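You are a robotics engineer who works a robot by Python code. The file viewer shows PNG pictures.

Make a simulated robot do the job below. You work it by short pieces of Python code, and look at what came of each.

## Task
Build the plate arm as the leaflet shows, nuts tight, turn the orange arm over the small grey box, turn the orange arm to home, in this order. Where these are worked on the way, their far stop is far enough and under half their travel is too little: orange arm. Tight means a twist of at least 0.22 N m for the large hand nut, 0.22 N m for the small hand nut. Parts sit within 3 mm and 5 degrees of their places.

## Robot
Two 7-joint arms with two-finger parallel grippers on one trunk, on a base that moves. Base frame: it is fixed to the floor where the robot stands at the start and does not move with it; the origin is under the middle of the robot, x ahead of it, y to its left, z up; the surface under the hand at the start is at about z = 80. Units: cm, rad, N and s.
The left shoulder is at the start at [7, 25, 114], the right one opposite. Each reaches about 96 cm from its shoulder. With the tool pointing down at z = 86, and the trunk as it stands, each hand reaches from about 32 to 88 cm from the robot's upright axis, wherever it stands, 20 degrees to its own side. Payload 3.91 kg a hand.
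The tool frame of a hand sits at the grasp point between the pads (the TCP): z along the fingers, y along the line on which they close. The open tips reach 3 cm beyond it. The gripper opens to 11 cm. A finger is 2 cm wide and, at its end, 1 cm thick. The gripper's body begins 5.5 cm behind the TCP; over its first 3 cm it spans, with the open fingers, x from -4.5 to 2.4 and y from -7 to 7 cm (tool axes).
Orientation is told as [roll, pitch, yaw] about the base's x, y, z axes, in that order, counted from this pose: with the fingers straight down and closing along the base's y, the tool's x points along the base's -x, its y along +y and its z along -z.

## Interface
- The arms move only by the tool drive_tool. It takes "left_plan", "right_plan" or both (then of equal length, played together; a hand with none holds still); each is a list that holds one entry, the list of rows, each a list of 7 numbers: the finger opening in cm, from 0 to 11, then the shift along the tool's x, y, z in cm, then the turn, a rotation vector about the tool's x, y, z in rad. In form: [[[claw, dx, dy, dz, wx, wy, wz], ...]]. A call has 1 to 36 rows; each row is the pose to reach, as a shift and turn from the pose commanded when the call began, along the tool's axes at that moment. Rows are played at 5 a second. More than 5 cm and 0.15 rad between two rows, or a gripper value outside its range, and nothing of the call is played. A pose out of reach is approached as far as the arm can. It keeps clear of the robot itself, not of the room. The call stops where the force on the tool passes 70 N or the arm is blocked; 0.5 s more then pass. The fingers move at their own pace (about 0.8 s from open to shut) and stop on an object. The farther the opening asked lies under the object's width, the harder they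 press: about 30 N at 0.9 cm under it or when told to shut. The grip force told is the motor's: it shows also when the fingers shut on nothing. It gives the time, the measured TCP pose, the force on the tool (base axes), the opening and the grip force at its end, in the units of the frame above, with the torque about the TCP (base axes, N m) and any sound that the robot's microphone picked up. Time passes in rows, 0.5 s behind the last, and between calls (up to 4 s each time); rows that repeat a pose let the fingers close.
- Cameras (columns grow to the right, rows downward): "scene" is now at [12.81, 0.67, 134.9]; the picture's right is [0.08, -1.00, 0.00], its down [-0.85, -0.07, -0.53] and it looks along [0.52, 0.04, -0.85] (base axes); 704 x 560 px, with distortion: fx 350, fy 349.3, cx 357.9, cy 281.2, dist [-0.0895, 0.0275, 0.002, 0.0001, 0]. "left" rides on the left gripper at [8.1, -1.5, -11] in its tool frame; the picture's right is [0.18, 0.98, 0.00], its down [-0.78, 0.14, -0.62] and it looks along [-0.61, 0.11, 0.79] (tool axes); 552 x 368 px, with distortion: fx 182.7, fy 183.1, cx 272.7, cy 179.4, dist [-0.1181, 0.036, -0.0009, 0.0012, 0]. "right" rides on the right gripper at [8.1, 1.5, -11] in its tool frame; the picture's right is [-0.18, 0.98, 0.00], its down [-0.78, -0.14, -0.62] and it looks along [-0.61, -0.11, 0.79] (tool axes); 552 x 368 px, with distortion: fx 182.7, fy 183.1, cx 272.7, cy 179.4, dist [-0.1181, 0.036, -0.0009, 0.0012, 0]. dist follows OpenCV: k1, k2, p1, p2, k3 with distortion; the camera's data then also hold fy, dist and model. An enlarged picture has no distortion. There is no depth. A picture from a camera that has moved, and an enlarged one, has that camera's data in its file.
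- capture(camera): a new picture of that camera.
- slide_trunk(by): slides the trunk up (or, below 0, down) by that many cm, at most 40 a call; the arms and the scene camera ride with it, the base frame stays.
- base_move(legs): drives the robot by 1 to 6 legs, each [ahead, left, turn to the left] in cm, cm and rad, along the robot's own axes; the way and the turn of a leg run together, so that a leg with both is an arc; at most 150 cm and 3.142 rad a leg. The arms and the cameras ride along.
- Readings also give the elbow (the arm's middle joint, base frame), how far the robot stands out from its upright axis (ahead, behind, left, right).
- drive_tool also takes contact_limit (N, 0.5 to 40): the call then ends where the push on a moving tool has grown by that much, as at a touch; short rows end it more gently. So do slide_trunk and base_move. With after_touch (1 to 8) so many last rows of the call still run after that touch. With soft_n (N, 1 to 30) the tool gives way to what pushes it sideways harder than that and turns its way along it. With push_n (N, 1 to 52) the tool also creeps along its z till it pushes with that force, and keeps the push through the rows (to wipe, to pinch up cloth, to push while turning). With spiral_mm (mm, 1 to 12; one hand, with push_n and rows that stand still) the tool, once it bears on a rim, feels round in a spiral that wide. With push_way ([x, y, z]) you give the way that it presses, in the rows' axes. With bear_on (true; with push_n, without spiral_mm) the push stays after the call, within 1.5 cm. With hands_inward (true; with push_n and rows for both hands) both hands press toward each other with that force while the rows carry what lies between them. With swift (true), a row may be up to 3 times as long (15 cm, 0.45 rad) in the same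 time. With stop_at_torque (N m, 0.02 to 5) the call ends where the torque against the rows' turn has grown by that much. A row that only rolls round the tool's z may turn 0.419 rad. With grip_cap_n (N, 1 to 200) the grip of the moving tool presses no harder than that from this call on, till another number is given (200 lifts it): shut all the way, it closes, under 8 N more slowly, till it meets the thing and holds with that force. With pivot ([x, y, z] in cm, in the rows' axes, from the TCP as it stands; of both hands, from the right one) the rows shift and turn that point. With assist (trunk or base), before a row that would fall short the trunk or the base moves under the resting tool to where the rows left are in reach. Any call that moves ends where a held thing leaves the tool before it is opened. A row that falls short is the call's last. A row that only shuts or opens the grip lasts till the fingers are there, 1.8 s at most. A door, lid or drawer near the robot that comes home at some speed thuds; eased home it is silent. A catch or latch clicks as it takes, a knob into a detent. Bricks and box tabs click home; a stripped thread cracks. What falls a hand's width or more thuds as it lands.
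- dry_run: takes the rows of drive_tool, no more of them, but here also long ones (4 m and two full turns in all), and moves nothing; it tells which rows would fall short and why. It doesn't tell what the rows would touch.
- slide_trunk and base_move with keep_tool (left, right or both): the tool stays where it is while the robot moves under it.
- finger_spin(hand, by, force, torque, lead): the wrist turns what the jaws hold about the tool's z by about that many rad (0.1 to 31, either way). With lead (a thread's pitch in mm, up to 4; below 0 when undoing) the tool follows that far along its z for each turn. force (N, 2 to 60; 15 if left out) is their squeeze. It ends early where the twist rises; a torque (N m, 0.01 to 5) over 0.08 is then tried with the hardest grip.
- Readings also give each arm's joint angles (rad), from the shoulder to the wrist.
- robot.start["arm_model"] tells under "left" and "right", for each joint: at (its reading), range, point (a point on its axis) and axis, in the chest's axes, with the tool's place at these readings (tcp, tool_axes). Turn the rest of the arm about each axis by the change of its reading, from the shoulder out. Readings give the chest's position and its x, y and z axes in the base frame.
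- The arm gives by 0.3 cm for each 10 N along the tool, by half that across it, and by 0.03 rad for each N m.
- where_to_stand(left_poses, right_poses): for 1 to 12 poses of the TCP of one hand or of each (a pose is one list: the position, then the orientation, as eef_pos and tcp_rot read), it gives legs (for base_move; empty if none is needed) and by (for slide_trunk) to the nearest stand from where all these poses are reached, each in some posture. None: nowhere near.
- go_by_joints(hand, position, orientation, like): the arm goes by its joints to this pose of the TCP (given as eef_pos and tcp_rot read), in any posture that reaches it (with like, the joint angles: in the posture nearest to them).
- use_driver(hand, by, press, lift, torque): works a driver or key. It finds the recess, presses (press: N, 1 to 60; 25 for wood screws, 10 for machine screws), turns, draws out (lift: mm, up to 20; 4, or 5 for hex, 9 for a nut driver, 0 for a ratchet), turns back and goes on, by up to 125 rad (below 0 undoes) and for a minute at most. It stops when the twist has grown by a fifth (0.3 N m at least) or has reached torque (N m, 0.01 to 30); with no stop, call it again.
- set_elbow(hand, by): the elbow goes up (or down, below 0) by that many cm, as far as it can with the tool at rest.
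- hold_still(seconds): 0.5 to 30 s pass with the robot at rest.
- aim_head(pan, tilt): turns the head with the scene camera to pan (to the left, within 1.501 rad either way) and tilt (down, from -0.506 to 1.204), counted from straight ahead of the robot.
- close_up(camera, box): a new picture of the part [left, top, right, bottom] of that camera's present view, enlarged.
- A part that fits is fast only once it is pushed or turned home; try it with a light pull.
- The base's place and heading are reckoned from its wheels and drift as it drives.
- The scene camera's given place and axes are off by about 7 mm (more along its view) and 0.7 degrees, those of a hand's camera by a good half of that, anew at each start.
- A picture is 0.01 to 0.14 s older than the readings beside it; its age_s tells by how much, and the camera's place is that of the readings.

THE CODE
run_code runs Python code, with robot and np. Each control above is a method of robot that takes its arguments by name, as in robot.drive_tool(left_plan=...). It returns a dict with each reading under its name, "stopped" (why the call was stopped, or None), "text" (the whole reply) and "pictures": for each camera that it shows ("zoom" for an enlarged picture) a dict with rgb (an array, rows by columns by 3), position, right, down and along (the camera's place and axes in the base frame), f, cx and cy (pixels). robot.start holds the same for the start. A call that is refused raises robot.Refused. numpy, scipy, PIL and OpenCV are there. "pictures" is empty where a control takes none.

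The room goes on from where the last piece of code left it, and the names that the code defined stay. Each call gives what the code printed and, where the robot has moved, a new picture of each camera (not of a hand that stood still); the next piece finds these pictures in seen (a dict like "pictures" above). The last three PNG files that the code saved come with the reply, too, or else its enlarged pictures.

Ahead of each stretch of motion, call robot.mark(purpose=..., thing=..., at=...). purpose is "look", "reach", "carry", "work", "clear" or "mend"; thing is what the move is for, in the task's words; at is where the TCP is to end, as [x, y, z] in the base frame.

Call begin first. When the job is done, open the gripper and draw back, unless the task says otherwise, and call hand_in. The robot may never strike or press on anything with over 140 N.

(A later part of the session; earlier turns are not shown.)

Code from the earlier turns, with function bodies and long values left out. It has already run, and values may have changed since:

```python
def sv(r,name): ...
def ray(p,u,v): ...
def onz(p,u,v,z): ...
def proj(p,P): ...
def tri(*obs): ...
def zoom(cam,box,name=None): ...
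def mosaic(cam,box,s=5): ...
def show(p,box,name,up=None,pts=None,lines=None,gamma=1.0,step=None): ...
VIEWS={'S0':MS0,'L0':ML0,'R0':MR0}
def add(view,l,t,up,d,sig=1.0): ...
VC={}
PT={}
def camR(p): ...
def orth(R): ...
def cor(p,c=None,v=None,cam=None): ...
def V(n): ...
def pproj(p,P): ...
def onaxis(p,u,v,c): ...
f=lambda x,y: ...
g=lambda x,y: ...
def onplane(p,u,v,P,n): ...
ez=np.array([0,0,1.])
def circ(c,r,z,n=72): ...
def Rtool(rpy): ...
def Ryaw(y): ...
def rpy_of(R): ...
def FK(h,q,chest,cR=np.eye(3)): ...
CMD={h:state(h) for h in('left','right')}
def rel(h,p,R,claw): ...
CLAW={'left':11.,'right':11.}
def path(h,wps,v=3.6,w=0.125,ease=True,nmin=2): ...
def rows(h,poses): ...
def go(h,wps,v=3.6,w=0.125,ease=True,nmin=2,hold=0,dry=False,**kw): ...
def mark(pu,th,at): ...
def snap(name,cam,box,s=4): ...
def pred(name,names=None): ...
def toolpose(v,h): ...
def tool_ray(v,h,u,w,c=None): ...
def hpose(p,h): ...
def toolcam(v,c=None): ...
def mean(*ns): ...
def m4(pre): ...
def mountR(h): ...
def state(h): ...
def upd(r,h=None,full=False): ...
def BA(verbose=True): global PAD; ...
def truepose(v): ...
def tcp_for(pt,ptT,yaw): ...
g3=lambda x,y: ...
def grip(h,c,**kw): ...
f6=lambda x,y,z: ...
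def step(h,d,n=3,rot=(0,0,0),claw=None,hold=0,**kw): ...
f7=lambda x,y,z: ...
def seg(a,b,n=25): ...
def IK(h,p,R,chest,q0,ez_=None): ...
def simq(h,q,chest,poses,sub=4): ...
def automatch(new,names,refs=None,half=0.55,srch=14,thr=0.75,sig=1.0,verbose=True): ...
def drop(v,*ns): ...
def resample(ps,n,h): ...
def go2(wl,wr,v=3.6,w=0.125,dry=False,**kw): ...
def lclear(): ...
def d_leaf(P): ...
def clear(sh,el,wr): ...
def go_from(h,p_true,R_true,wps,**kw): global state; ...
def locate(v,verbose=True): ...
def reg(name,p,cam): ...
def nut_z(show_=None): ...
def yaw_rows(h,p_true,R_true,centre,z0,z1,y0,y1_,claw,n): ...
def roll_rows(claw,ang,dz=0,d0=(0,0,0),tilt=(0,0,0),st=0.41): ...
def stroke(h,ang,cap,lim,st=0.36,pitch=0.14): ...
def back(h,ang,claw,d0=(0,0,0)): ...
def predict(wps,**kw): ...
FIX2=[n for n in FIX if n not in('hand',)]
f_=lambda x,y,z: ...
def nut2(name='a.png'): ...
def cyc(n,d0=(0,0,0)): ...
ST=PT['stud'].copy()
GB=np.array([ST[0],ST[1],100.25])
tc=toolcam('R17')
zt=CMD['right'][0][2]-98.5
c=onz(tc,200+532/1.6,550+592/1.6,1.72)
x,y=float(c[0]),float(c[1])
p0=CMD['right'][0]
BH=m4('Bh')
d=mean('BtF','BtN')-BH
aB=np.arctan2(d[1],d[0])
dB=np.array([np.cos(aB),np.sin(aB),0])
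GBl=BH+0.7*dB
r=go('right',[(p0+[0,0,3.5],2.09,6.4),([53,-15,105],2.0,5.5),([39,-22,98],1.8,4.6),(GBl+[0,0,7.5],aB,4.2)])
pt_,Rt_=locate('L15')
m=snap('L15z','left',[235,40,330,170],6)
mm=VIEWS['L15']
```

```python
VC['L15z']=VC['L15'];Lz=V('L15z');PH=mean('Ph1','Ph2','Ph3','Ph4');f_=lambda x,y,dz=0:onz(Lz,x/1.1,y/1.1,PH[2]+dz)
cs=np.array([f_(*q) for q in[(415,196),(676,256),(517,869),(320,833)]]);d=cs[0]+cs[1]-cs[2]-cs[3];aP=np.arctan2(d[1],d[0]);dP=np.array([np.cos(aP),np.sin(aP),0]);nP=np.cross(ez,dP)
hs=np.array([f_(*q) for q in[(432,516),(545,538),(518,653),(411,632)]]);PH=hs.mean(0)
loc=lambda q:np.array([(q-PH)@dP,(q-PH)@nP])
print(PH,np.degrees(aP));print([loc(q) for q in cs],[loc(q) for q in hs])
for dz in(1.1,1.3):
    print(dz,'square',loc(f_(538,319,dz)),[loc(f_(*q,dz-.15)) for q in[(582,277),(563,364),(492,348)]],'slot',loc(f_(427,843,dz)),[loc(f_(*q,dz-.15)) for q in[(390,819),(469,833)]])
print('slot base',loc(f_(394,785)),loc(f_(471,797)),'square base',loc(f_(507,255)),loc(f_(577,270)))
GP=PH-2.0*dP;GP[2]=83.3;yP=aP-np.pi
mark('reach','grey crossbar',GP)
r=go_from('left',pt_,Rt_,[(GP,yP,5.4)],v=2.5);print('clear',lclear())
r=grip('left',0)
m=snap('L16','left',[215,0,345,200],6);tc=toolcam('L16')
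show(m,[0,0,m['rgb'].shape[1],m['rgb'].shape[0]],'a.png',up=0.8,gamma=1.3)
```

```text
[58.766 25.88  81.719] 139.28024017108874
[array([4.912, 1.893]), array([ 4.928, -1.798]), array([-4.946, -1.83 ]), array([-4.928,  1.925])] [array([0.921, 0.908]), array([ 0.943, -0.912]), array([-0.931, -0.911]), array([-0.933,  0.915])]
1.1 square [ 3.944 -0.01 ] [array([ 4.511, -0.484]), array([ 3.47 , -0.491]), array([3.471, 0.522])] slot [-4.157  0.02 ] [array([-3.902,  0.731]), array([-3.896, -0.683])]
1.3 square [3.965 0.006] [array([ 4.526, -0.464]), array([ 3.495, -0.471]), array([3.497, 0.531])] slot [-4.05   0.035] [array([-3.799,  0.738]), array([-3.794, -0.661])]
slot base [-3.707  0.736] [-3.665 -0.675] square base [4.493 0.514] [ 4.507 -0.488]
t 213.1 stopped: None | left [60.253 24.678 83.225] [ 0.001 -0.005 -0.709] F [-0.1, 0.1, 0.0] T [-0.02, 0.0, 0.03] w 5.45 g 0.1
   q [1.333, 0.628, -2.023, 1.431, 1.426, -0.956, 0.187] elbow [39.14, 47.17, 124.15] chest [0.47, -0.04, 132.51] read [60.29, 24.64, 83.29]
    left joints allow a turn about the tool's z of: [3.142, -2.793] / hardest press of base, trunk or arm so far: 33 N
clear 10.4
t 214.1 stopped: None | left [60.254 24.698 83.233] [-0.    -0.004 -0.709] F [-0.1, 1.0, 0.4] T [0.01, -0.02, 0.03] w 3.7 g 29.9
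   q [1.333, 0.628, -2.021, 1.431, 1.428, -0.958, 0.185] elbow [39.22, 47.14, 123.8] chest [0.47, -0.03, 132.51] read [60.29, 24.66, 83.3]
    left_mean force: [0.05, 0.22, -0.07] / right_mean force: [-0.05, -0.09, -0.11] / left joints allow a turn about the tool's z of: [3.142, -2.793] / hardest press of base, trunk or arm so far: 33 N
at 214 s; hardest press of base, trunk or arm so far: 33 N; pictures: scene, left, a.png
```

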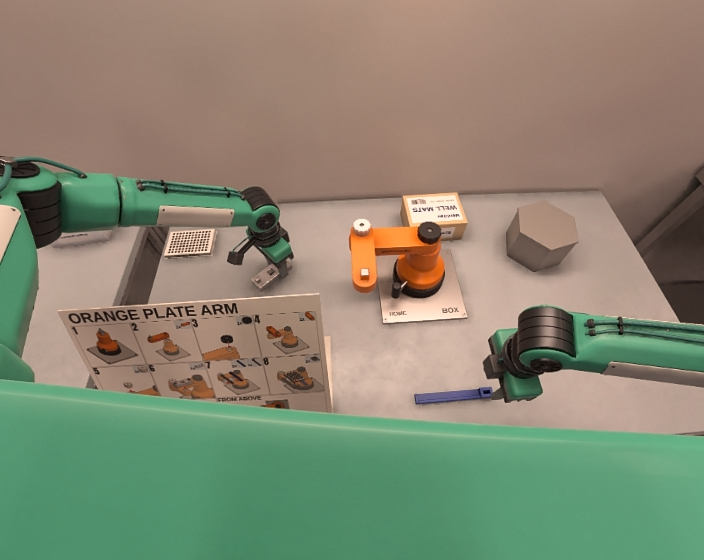

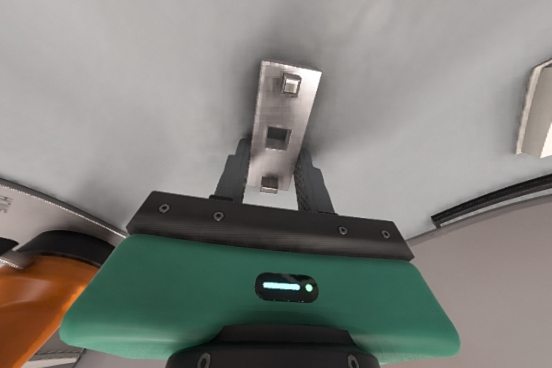

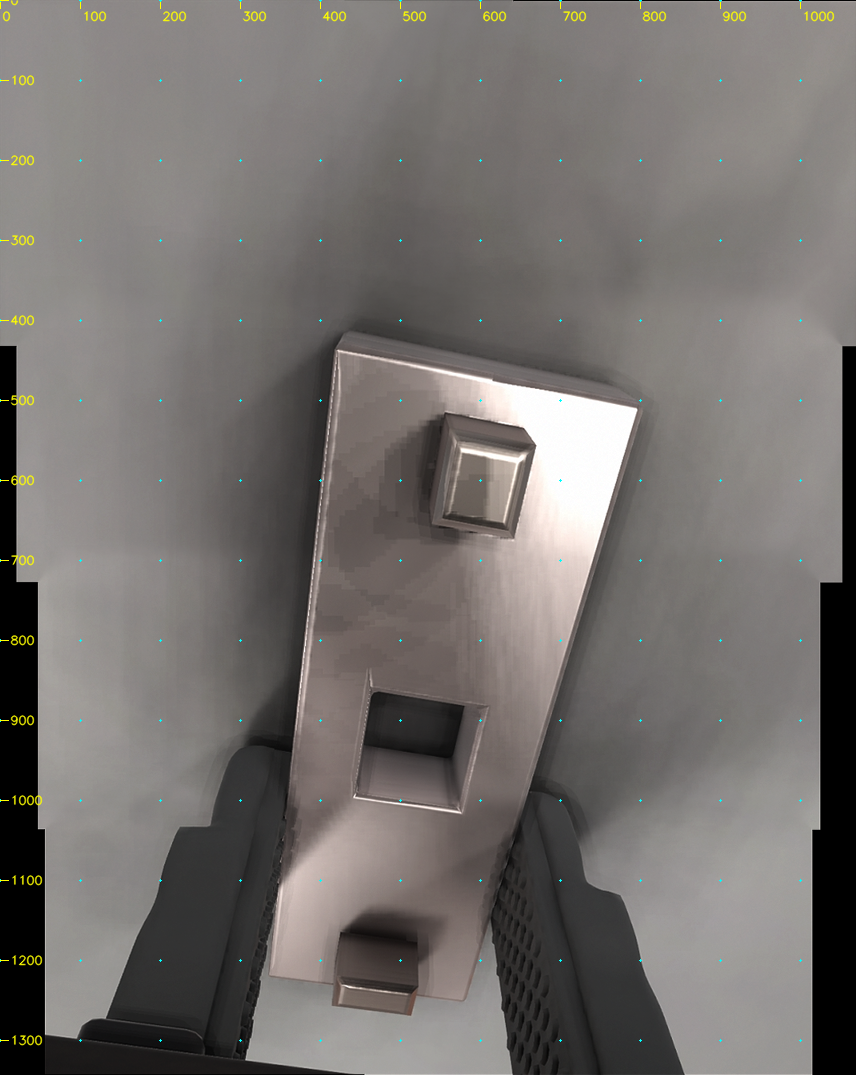

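```python
for z in(1.45,1.55):
    cs=np.array([onz(tc,x/.8,y/.8,z) for x,y in[(336,350),(639,407),(467,1001),(270,976)]]);print(z,cs[:,:2].ravel(),cs.mean(0))
    print('  hole',np.mean([onz(tc,x/.8,y/.8,z) for x,y in[(368,686),(490,706),(463,814),(353,798)]],0))
ms=snap('S15','scene',[335,205,480,330],6);automatch('S15',['sFR','sNL','sNR'],refs=['S13'],srch=10);locate('S15')
show(ms,[150,100,550,750],'c.png',up=1.7,pts=list(pred('S15',['sp3','st2']).values()))
```

```text
1.45 [ 6.894 -1.954  6.982  1.702 -2.721  1.888 -2.776 -1.813] [ 2.095 -0.044  1.45 ]
  hole [ 2.075 -0.008  1.45 ]
1.55 [ 6.885 -1.958  6.974  1.727 -2.808  1.915 -2.863 -1.816] [ 2.047 -0.033  1.55 ]
  hole [2.028 0.003 1.55 ]
sFR S13 0.96 [0.2 0.1]; sNL S13 0.97 [-0.3 -0.5]; sNR S13 0.98 [-0.7  0.9]; 
S15 res [-0.3  0.1 -0.   0.5  0.4 -0.6] corr [ 0.004 -0.001 -0.002] [-0.001  0.003 -0.023]
at 214 s; hardest press of base, trunk or arm so far: 33 N; pictures: c.png
```

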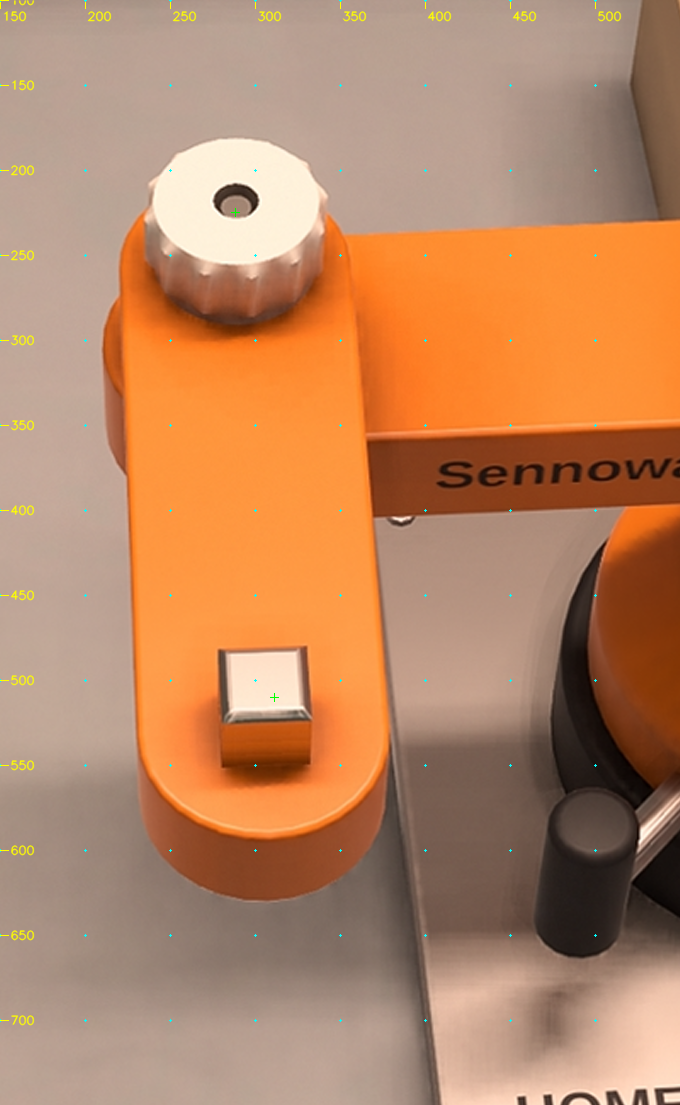

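```python
S15=V('S15');f_=lambda x,y,z:onz(S15,150+x/1.7,100+y/1.7,z)
s2=f_(236,207,100.69);print('stud2',s2)
for z in(100.5,100.7,100.9): q=f_(264,680,z);print(q,np.linalg.norm((q-s2)[:2]),np.degrees(np.arctan2(*(q-s2)[1::-1])))
a=f_(223,724,100.55);b=f_(313,720,100.55);print('peg edge',a,b,np.degrees(np.arctan2(*(a-b)[1::-1])))
SP3=f_(264,680,100.72);a3=np.arctan2(*(s2-SP3)[1::-1]);print(np.degrees(a3))
hP=np.array([2.0,0.0,1.62]);hPb=hP+[0,0,1.7];y3=a3-np.pi/2
T=tcp_for(SP3+[0,0,1.0],hPb,y3);print(T)
p0=CMD['left'][0]
wps=[(p0+[0,-0.2,5],yP,0),([58,20,99],-0.9,0),([53,10,106.3],-1.25,0),(T+[0.7,1.3,0.9],y3+0.03,0),(T,y3,0)]
ps=predict(wps)
for p,R,c in ps[3:]: print(p.round(1),'ends',(p+R@(hPb+[5,0,0])).round(1),(p+R@(hPb-[5,0,0])).round(1),'cam leaf',d_leaf(p+R@[9,-1.5,-12]).round(1),'body leaf',d_leaf([p+R@[x,y,-6] for x in(-4.5,2.4) for y in(-7,7)]).min().round(1))
```

```text
stud2 [ 58.814   3.546 100.69 ]
[ 48.021   2.256 100.5  ] 10.870321362004812 -173.1836716783647
[ 47.888   2.25  100.7  ] 11.003185892124097 -173.23246750205993
[ 47.755   2.243 100.9  ] 11.136058212459563 -173.28009892347922
peg edge [ 47.003   2.911 100.55 ] [ 47.209   1.335 100.55 ] 97.46055356992626
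6.76271765173773
[ 48.11    0.263 105.04 ]
14 every row is in reach
clear [10.9, 12.4, 14.0, 15.5, 16.9, 18.1, 19.1, 19.7, 19.7, 18.9, 18.2, 17.8, 17.4, 16.8]
end q [ 1.641  0.318 -1.881  1.881  1.551 -1.275  0.102] elbow [ 45.557  35.615 134.848]
[59.5 22.8 94.2] ends [54.5 27.8 90.8] [61.6 20.7 90.8] cam leaf [15.5] body leaf 16.3
[58.7 21.3 97.1] ends [54.  26.5 93.8] [60.6 19.  93.8] cam leaf [15.1] body leaf 14.3
[57.7 19.4 99.8] ends [53.5 25.  96.5] [59.5 17.  96.5] cam leaf [15.1] body leaf 12.5
[ 56.6  17.3 102.2] ends [52.9 23.2 98.9] [58.2 14.7 98.9] cam leaf [15.4] body leaf 11.2
[ 55.4  14.9 104.3] ends [ 52.2  21.1 101. ] [ 56.8  12.2 101. ] cam leaf [15.9] body leaf 10.2
[ 54.1  12.2 105.9] ends [ 51.5  18.7 102.5] [ 55.2   9.4 102.5] cam leaf [16.2] body leaf 9.4
[ 52.6   9.2 106.3] ends [ 50.5  15.8 103. ] [ 53.5   6.3 103. ] cam leaf [15.6] body leaf 8.2
[ 51.1   6.1 106.2] ends [ 49.4  12.9 102.9] [ 51.8   3.2 102.9] cam leaf [14.7] body leaf 7.4
[ 49.6   3.  106.1] ends [ 48.3   9.9 102.8] [ 50.1   0.1 102.8] cam leaf [13.7] body leaf 7.7
[ 48.5   1.  105.7] ends [ 47.6   7.9 102.3] [ 48.9  -2.  102.3] cam leaf [12.9] body leaf 8.3
[ 48.1   0.3 105. ] ends [ 47.3   7.2 101.7] [ 48.5  -2.7 101.7] cam leaf [12.2] body leaf 8.4
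at 214 s; hardest press of base, trunk or arm so far: 33 N; pictures: scene
```

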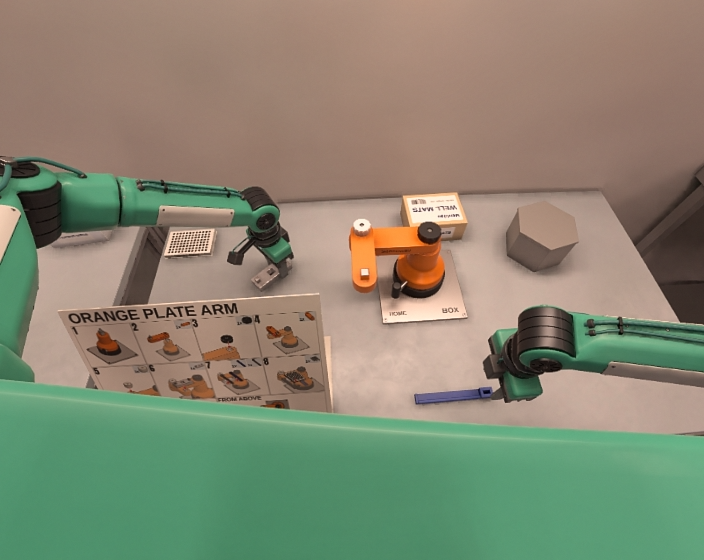

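```python
mark('carry','grey crossbar',T-[0,0,2.6])
r=go('left',wps,v=3.2);print('clear',lclear())
m=snap('L17','left',[200,0,480,215],5);tc=toolcam('L17')
show(m,[0,0,m['rgb'].shape[1],m['rgb'].shape[0]],'a.png',up=0.85,gamma=1.1)
ms=snap('S16','scene',[315,205,480,330],6);automatch('S16',['sFR','sNL','sNR'],refs=['S13'],srch=10);locate('S16')
show(ms,[150,200,700,750],'c.png',up=1.8,pts=pproj(V('S16'),[SP3]))
```

```text
t 218.5 stopped: None | left [ 47.92    0.239 105.14 ] [-0.003  0.003 -1.453] F [0.1, 0.1, 0.0] T [-0.03, 0.0, -0.01] w 3.7 g 30.0
   q [1.656, 0.319, -1.883, 1.897, 1.557, -1.276, 0.113] elbow [45.52, 35.62, 134.96] chest [0.39, -0.17, 132.22] read [48.06, 0.18, 104.89]
    left joints allow a turn about the tool's z of: [2.967, -2.793] / hardest press of base, trunk or arm so far: 33 N
clear 16.9
sFR S13 0.93 [-0.3 -0.2]; sNL S13 0.96 [-0.2 -0.6]; sNR S13 0.98 [-0.1  0.1]; 
S16 res [ 0.2  0.   0.   0.4 -0.1 -0.3] corr [ 0.001  0.003 -0.   ] [-0.004  0.004 -0.005]
at 219 s; hardest press of base, trunk or arm so far: 33 N; pictures: scene, left, a.png, c.png
```

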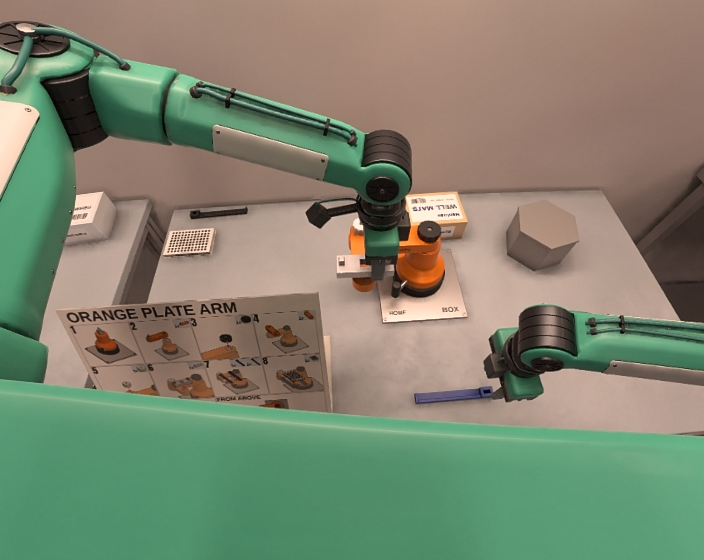

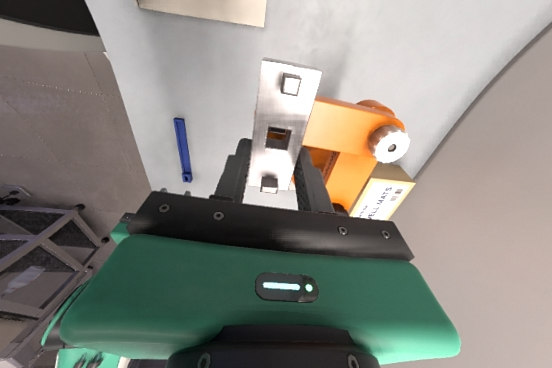

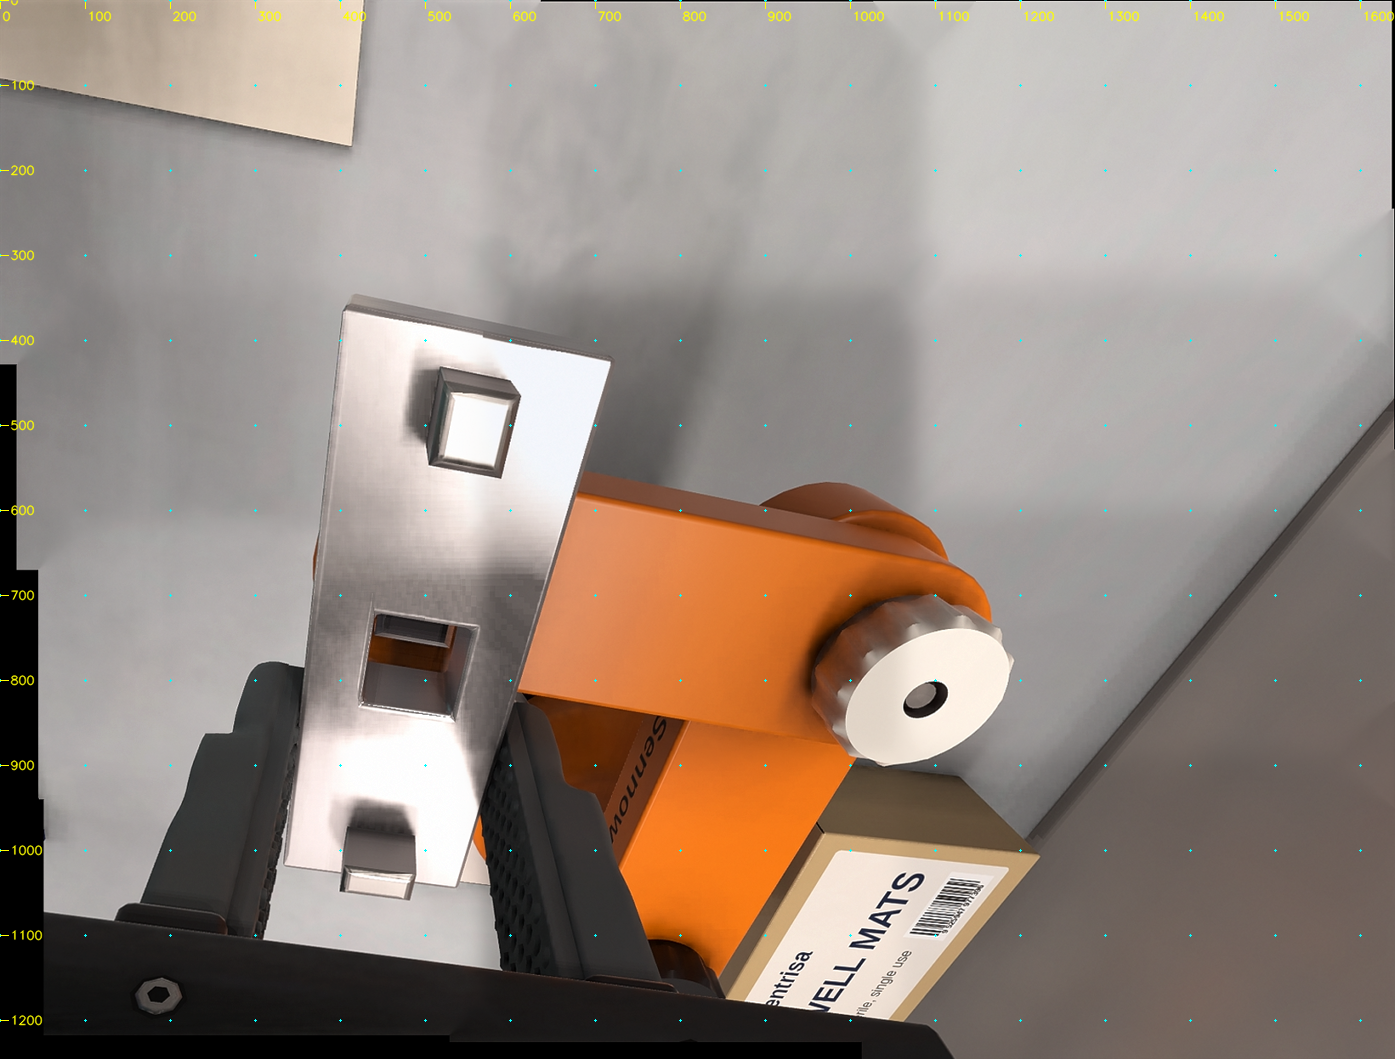

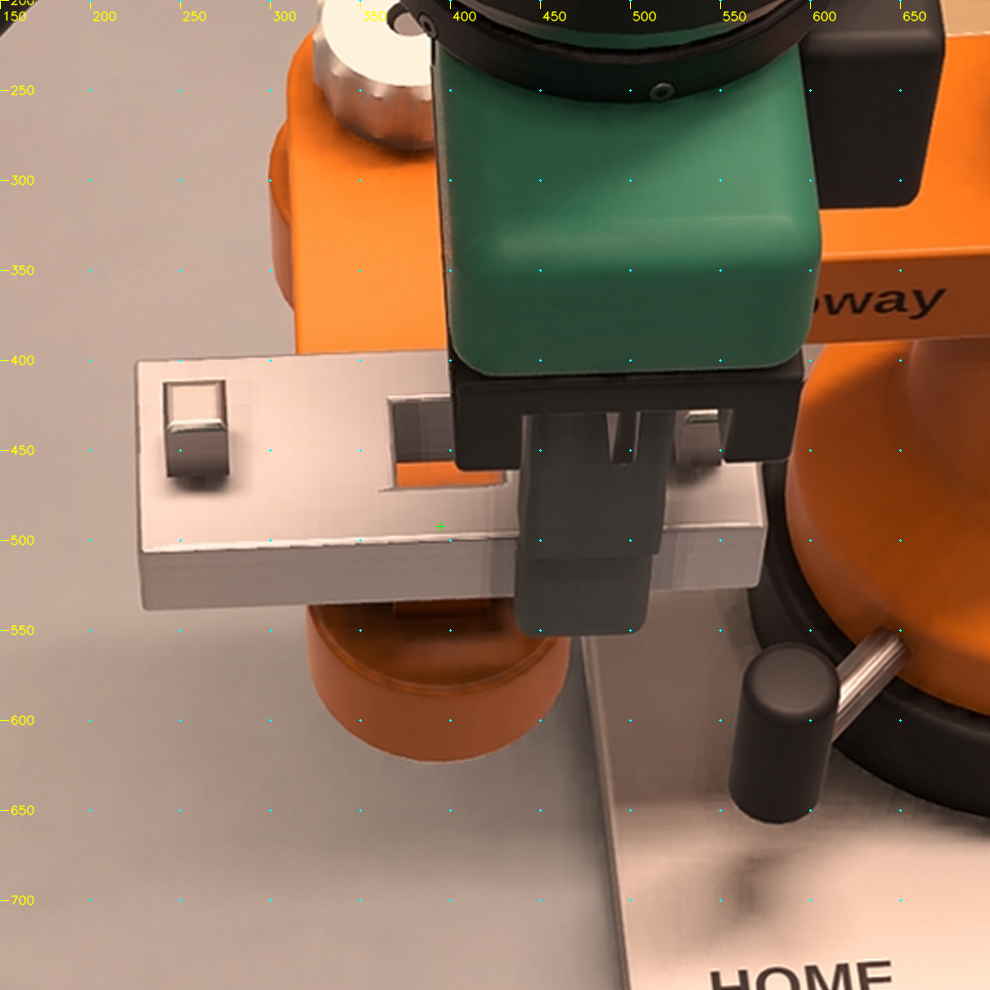

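```python
show(m,[400,690,600,860],'a.png',up=5)
f_=lambda x,y,z:onz(tc,x/.85,y/.85,z);zh=105.05
cs=np.array([f_(x,y,1.62) for x,y in[(343,309),(611,360),(458,887),(284,865)]]);d=cs[0]+cs[1]-cs[2]-cs[3];print('palm',cs.mean(0),np.degrees(np.arctan2(d[1],d[0])),np.linalg.norm(d)/2)
print('hole',np.mean([f_(x,y,1.62) for x,y in[(373,607),(480,626),(455,720),(358,706)]],0))
e=[f_(580,492,zh-99.0),f_(935,562,zh-99.0),f_(522,693,zh-99.0),f_(830,744,zh-99.0)];print(np.array(e),np.degrees(np.arctan2(*(e[1]-e[0])[1::-1])),np.degrees(np.arctan2(*(e[3]-e[2])[1::-1])))
print('nut hole',f_(925.5,699,zh-100.85),'stud',f_(921,695,zh-100.69),'peg corner',f_(447,646,zh-100.57))
g_=lambda x,y,z:onz(V('S16'),150+x/1.8,200+y/1.8,z)
cs=np.array([g_(x,y,zh-1.62) for x,y in[(135,362),(141,551),(766,524)]]);print('scene palm',(cs[0]+cs[2])/2,SP3,np.degrees(np.arctan2(*(cs[1]-cs[2])[1::-1])),np.linalg.norm(cs[1]-cs[2]))
```

```text
palm [ 2.03  -0.048  1.62 ] -0.8717433446018307 9.830534269254432
hole [2.024 0.003 1.62 ]
[[ 4.337  3.044  6.05 ]
 [ 4.348 11.034  6.05 ]
 [-0.288  3.158  6.05 ]
 [-0.267 11.198  6.05 ]] 89.91798469979392 89.8532445387997
nut hole [ 2.041 11.242  4.2  ] stud [ 2.048 11.223  4.36 ] peg corner [1.251 0.874 4.48 ]
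scene palm [ 47.693   2.164 103.43 ] [ 47.874   2.249 100.72 ] 97.34170140406302 9.861700452936361
at 219 s; hardest press of base, trunk or arm so far: 33 N; pictures: a.png
```

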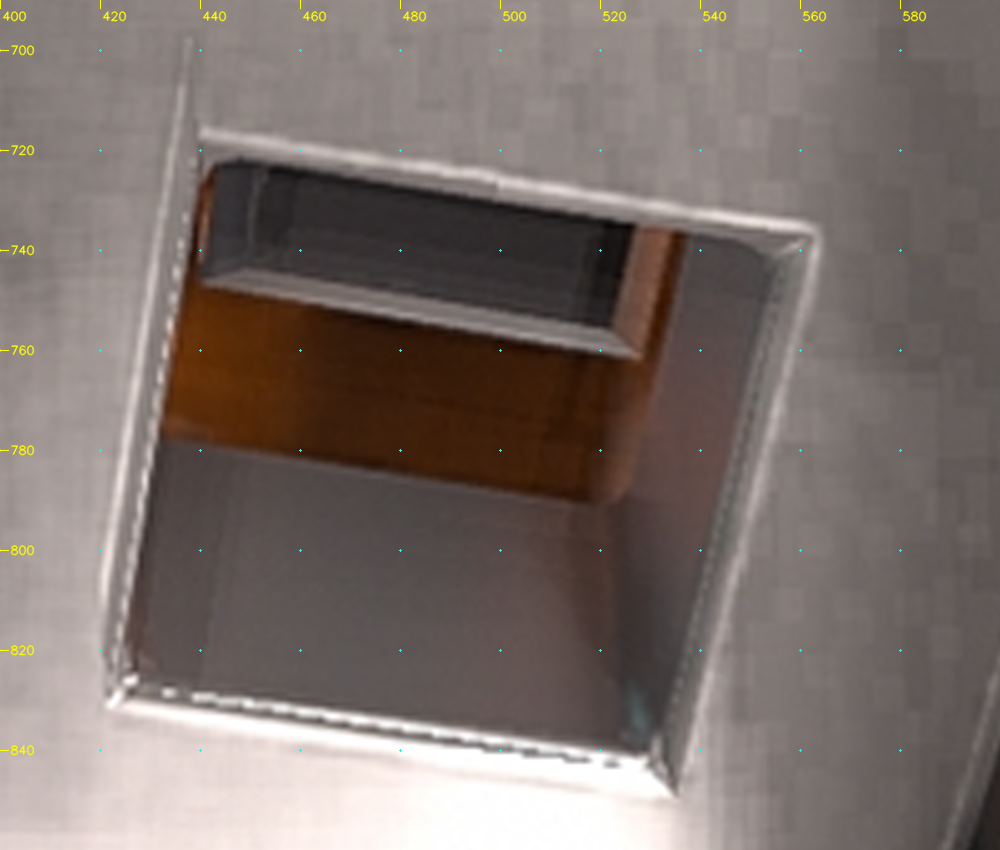

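```python
print(onz(tc,440,747,zh-100.57),onz(tc,528,762,zh-100.57),'hole bottom',onz(tc,432,777,3.3),onz(tc,520,790,3.3),onz(tc,536,737,3.3),onz(tc,529,775,3.3))
r=step('left',[0.05,0.085,0.75],n=3,rot=(0,0,0.013))
m=snap('L18','left',[240,110,320,165],6);tc=toolcam('L18');c=pproj(tc,[2.02,0,1.62])[0]
show(m,[c[0]-110,c[1]-100,c[0]+110,c[1]+100],'a.png',up=4.5,gamma=0.7);print(c)
```

```text
[ 1.216 -0.675  4.48 ] [1.22  0.919 4.48 ] hole bottom [ 1.187 -0.779  3.3  ] [1.221 0.717 3.3  ] [2.182 0.768 3.3  ] [1.514 0.805 3.3  ]
t 219.4 stopped: None | left [ 48.048   0.28  104.262] [-0.005  0.004 -1.463] F [-0.6, 0.4, -0.3] T [-0.05, 0.01, 0.01] w 3.7 g 29.8
   q [1.644, 0.314, -1.89, 1.887, 1.545, -1.269, 0.101] elbow [45.44, 35.52, 134.53] chest [0.39, -0.19, 132.22] read [48.17, 0.2, 104.17]
    left joints allow a turn about the tool's z of: [2.967, -2.967] / hardest press of base, trunk or arm so far: 33 N
[393.071 289.903]
at 219 s; hardest press of base, trunk or arm so far: 33 N; pictures: scene, left, a.png
```

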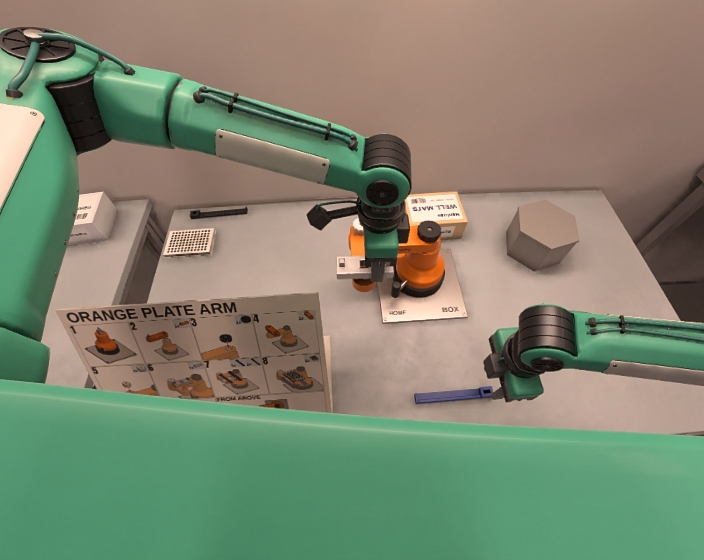

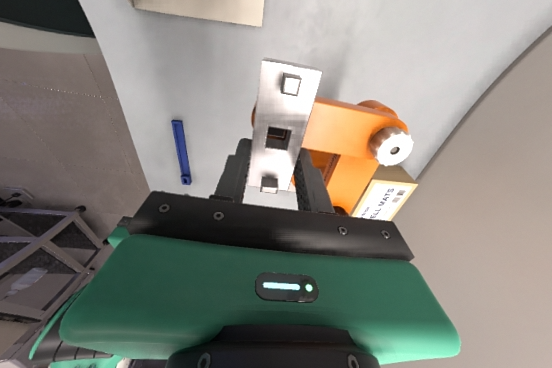

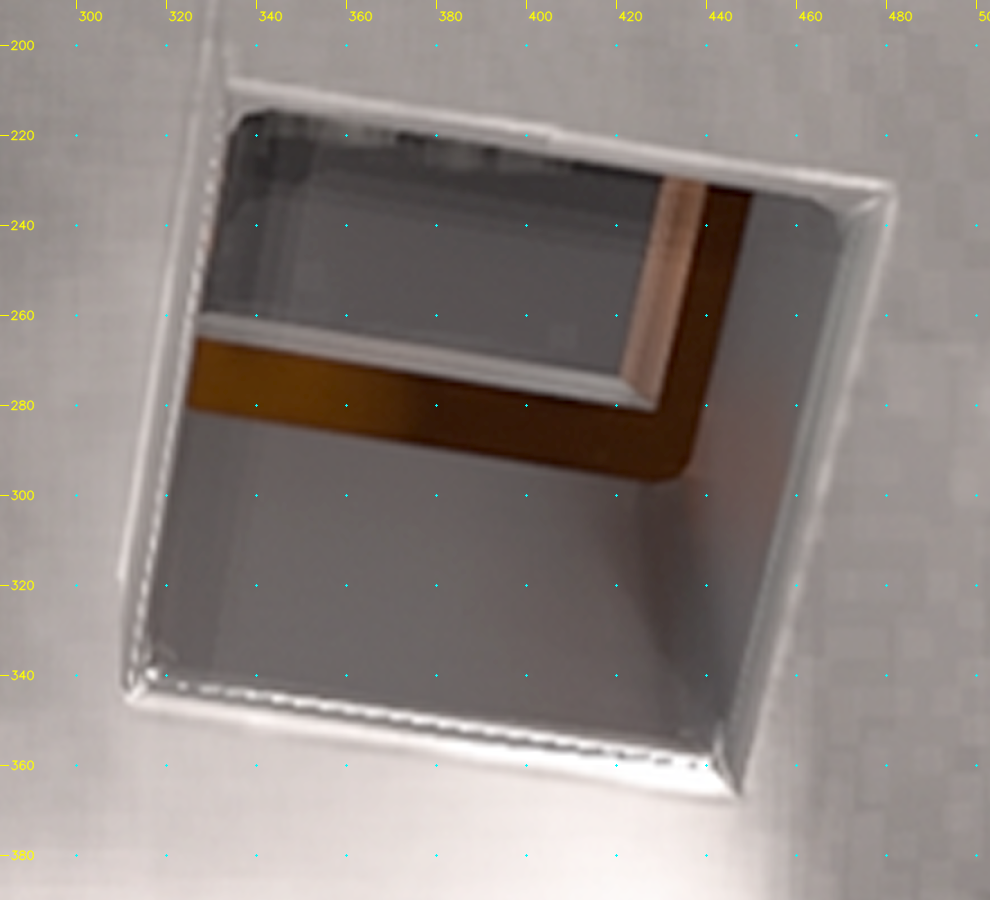

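```python
f_=lambda x,y,z:onz(tc,283+x/4.5,190+y/4.5,z);zh=104.25
pc=f_(655,411,zh-100.57);hx=f_(600,478,3.3)[0];hy=f_(705,400,3.3)[1];print(pc,hx,hy)
dx=(pc[0]+0.8)-(hx+0.84);dy=(pc[1]-0.8)-(hy-0.84);print(dx,dy)
rs=[[0,float(dx),float(dy),z,0,0,0] for z in(0.0,0.15,0.4,0.7,1.0,1.3,1.6,1.9)]
r=robot.drive_tool(left_plan=[rs],contact_limit=6);upd(r,'left')
m=snap('L19','left',[240,110,320,165],6);tc=toolcam('L19')
show(m,[c[0]-110,c[1]-100,c[0]+110,c[1]+100],'a.png',up=4.5,gamma=0.7)
zoom('scene',[325,235,435,322],'b.png')
```

```text
[1.265 0.711 3.68 ] 1.1880947335959355 0.7986033394475032
0.03719325664395168 -0.047316160750050185
t 221.1 stopped: stopped in row 6 (left hand): the force on the tool changed by as much as was asked; the commanded pose now lies on the row's line, as far along as the tool got | left [ 48.034   0.396 103.514] [-0.004 -0.001 -1.463] F [1.0, -2.8, -4.0] T [-0.18, -0.05, -0.03] w 3.7 g 30.0
   q [1.63, 0.318, -1.895, 1.888, 1.529, -1.26, 0.103] elbow [45.43, 35.77, 134.06] chest [0.42, -0.21, 132.21] read [48.11, 0.35, 103.4]
    left joints allow a turn about the tool's z of: [2.967, -2.967] / hardest press of base, trunk or arm so far: 33 N / stopped in row 6 (left hand): the force on the tool changed by as much as was asked; the commanded pose now lies on the row's line, as far along as the tool got
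at 221 s; hardest press of base, trunk or arm so far: 33 N; pictures: scene, left, a.png, b.png
```

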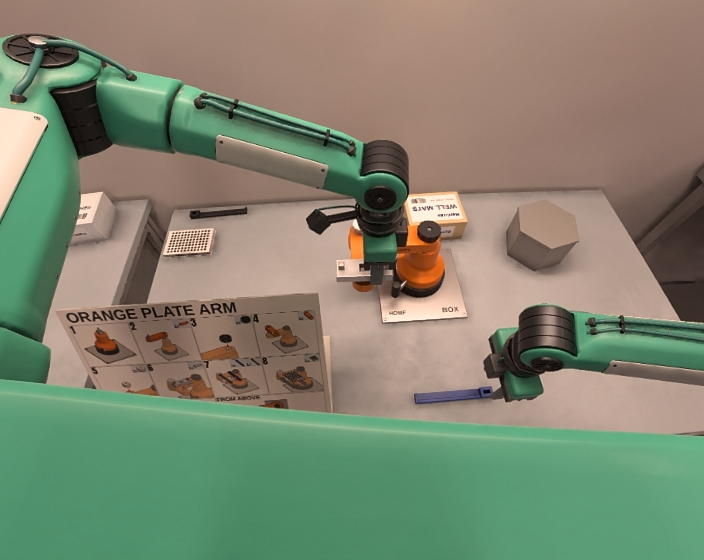

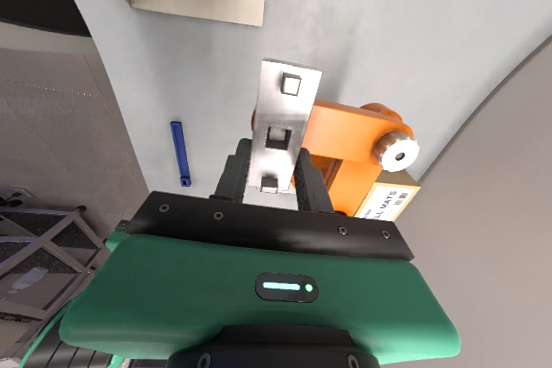

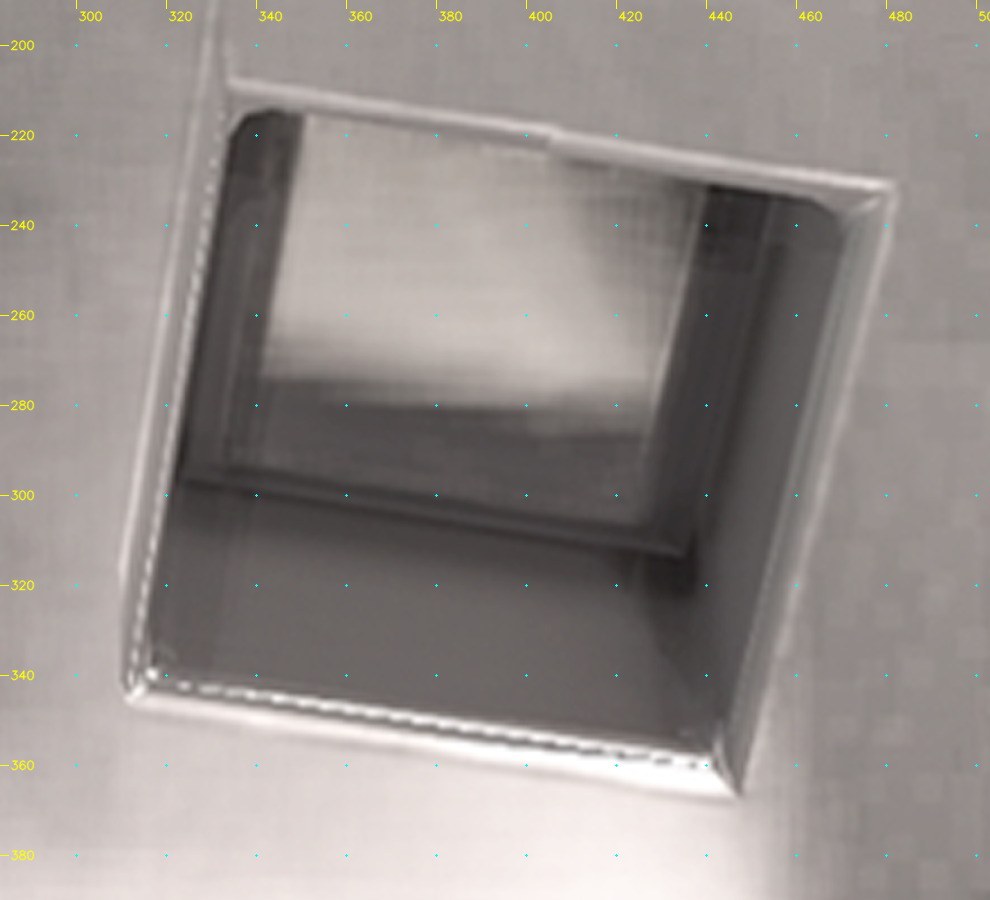

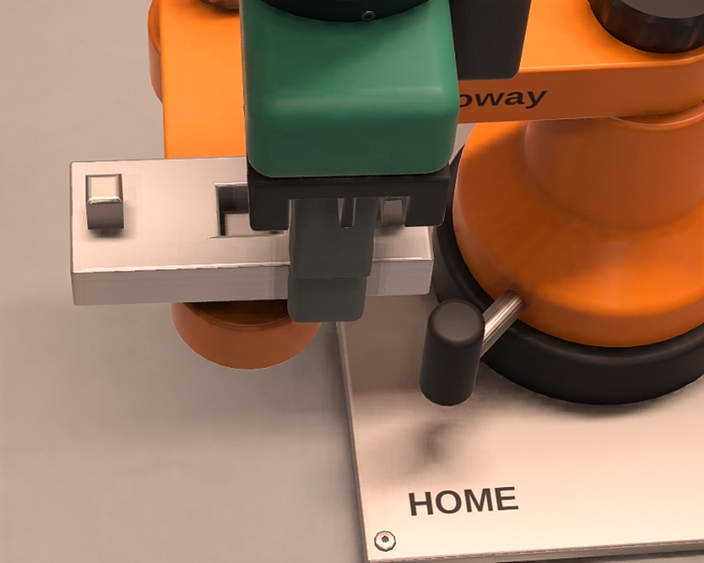

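```python
rs=[[0,-0.05,0.01,z,0,0,0] for z in(0.1,0.3,0.55,0.8,1.0,1.2)]
r=robot.drive_tool(left_plan=[rs],contact_limit=18);upd(r,'left')
m=snap('L19','left',[240,110,320,165],6);tc=toolcam('L19')
show(m,[c[0]-110,c[1]-100,c[0]+110,c[1]+100],'a.png',up=4.5,gamma=0.7)
zoom('scene',[325,235,435,322],'b.png')
```

```text
t 222.7 stopped: None | left [ 48.039   0.307 102.956] [-0.001  0.014 -1.463] F [-0.6, 2.9, 12.9] T [0.33, 0.08, 0.01] w 3.7 g 29.9
   q [1.621, 0.304, -1.901, 1.874, 1.522, -1.267, 0.106] elbow [45.62, 35.1, 133.82] chest [0.37, 0.01, 132.22] read [47.96, 0.23, 102.99]
    left joints allow a turn about the tool's z of: [2.967, -2.967] / hardest press of base, trunk or arm so far: 33 N
at 223 s; hardest press of base, trunk or arm so far: 33 N; pictures: scene, left, a.png, b.png
```

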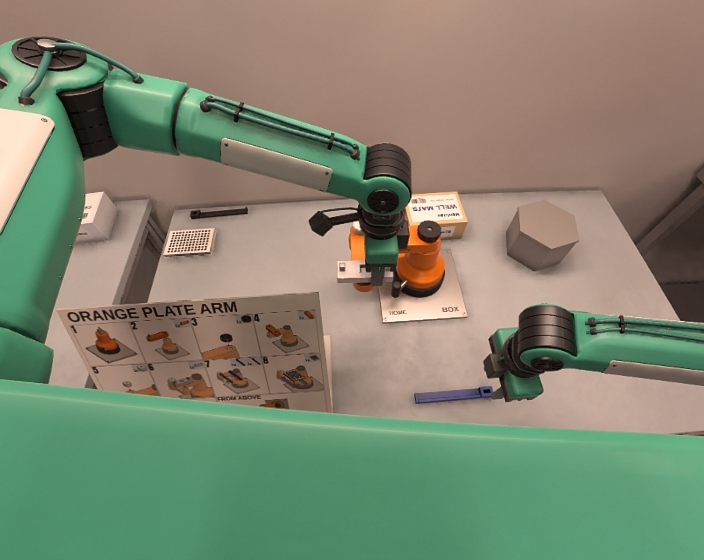

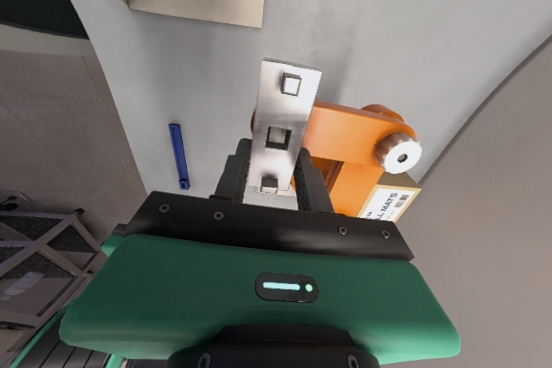

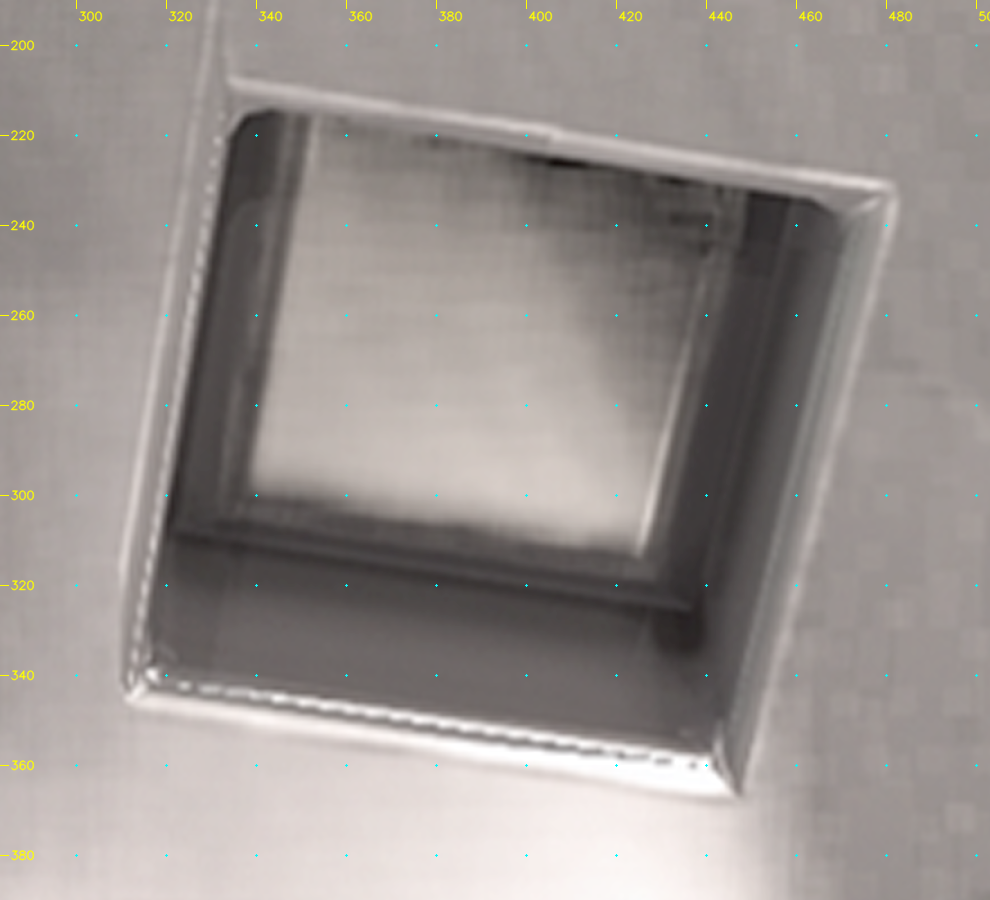

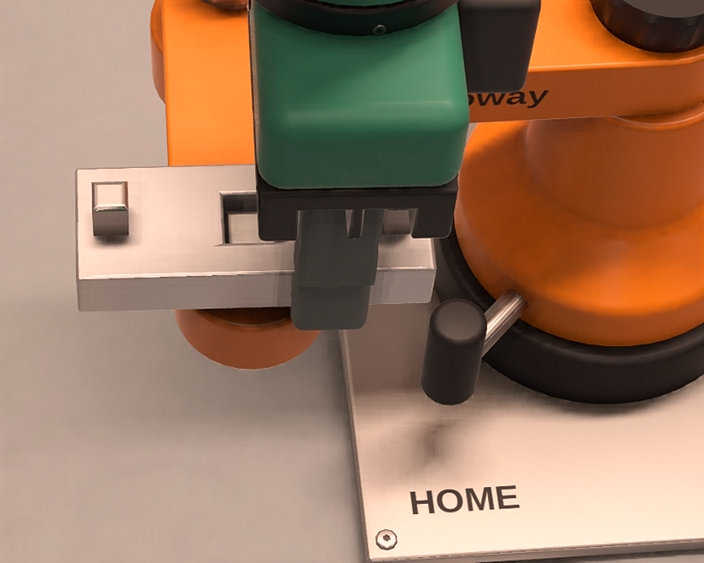

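```python
mark('work','grey crossbar',CMD['left'][0]-[0,0,0.7])
r=robot.drive_tool(left_plan=[[[0,0,0,0,0,0,0]]*7],push_n=22);upd(r,'left')
m=snap('L19','left',[240,110,320,165],6);tc=toolcam('L19')
show(m,[c[0]-110,c[1]-100,c[0]+110,c[1]+100],'a.png',up=4.5,gamma=0.7)
zoom('scene',[325,235,435,322],'b.png')
```

```text
t 224.2 stopped: None | left [ 47.94    0.061 102.56 ] [ 0.006  0.012 -1.462] F [-1.9, 1.8, 20.3] T [0.27, -0.03, 0.07] w 3.7 g 30.1
   q [1.614, 0.304, -1.906, 1.873, 1.506, -1.262, 0.112] elbow [45.58, 35.15, 133.32] chest [0.3, -0.08, 132.21] read [47.99, 0.18, 102.45]
    left_mean force: [-0.67, 1.92, 16.89] / right_mean force: [0.02, 0.11, -0.05] / left joints allow a turn about the tool's z of: [2.967, -2.967] / heard: snap / hardest press of base, trunk or arm so far: 33 N
at 224 s; hardest press of base, trunk or arm so far: 33 N; pictures: scene, left, a.png, b.png
```

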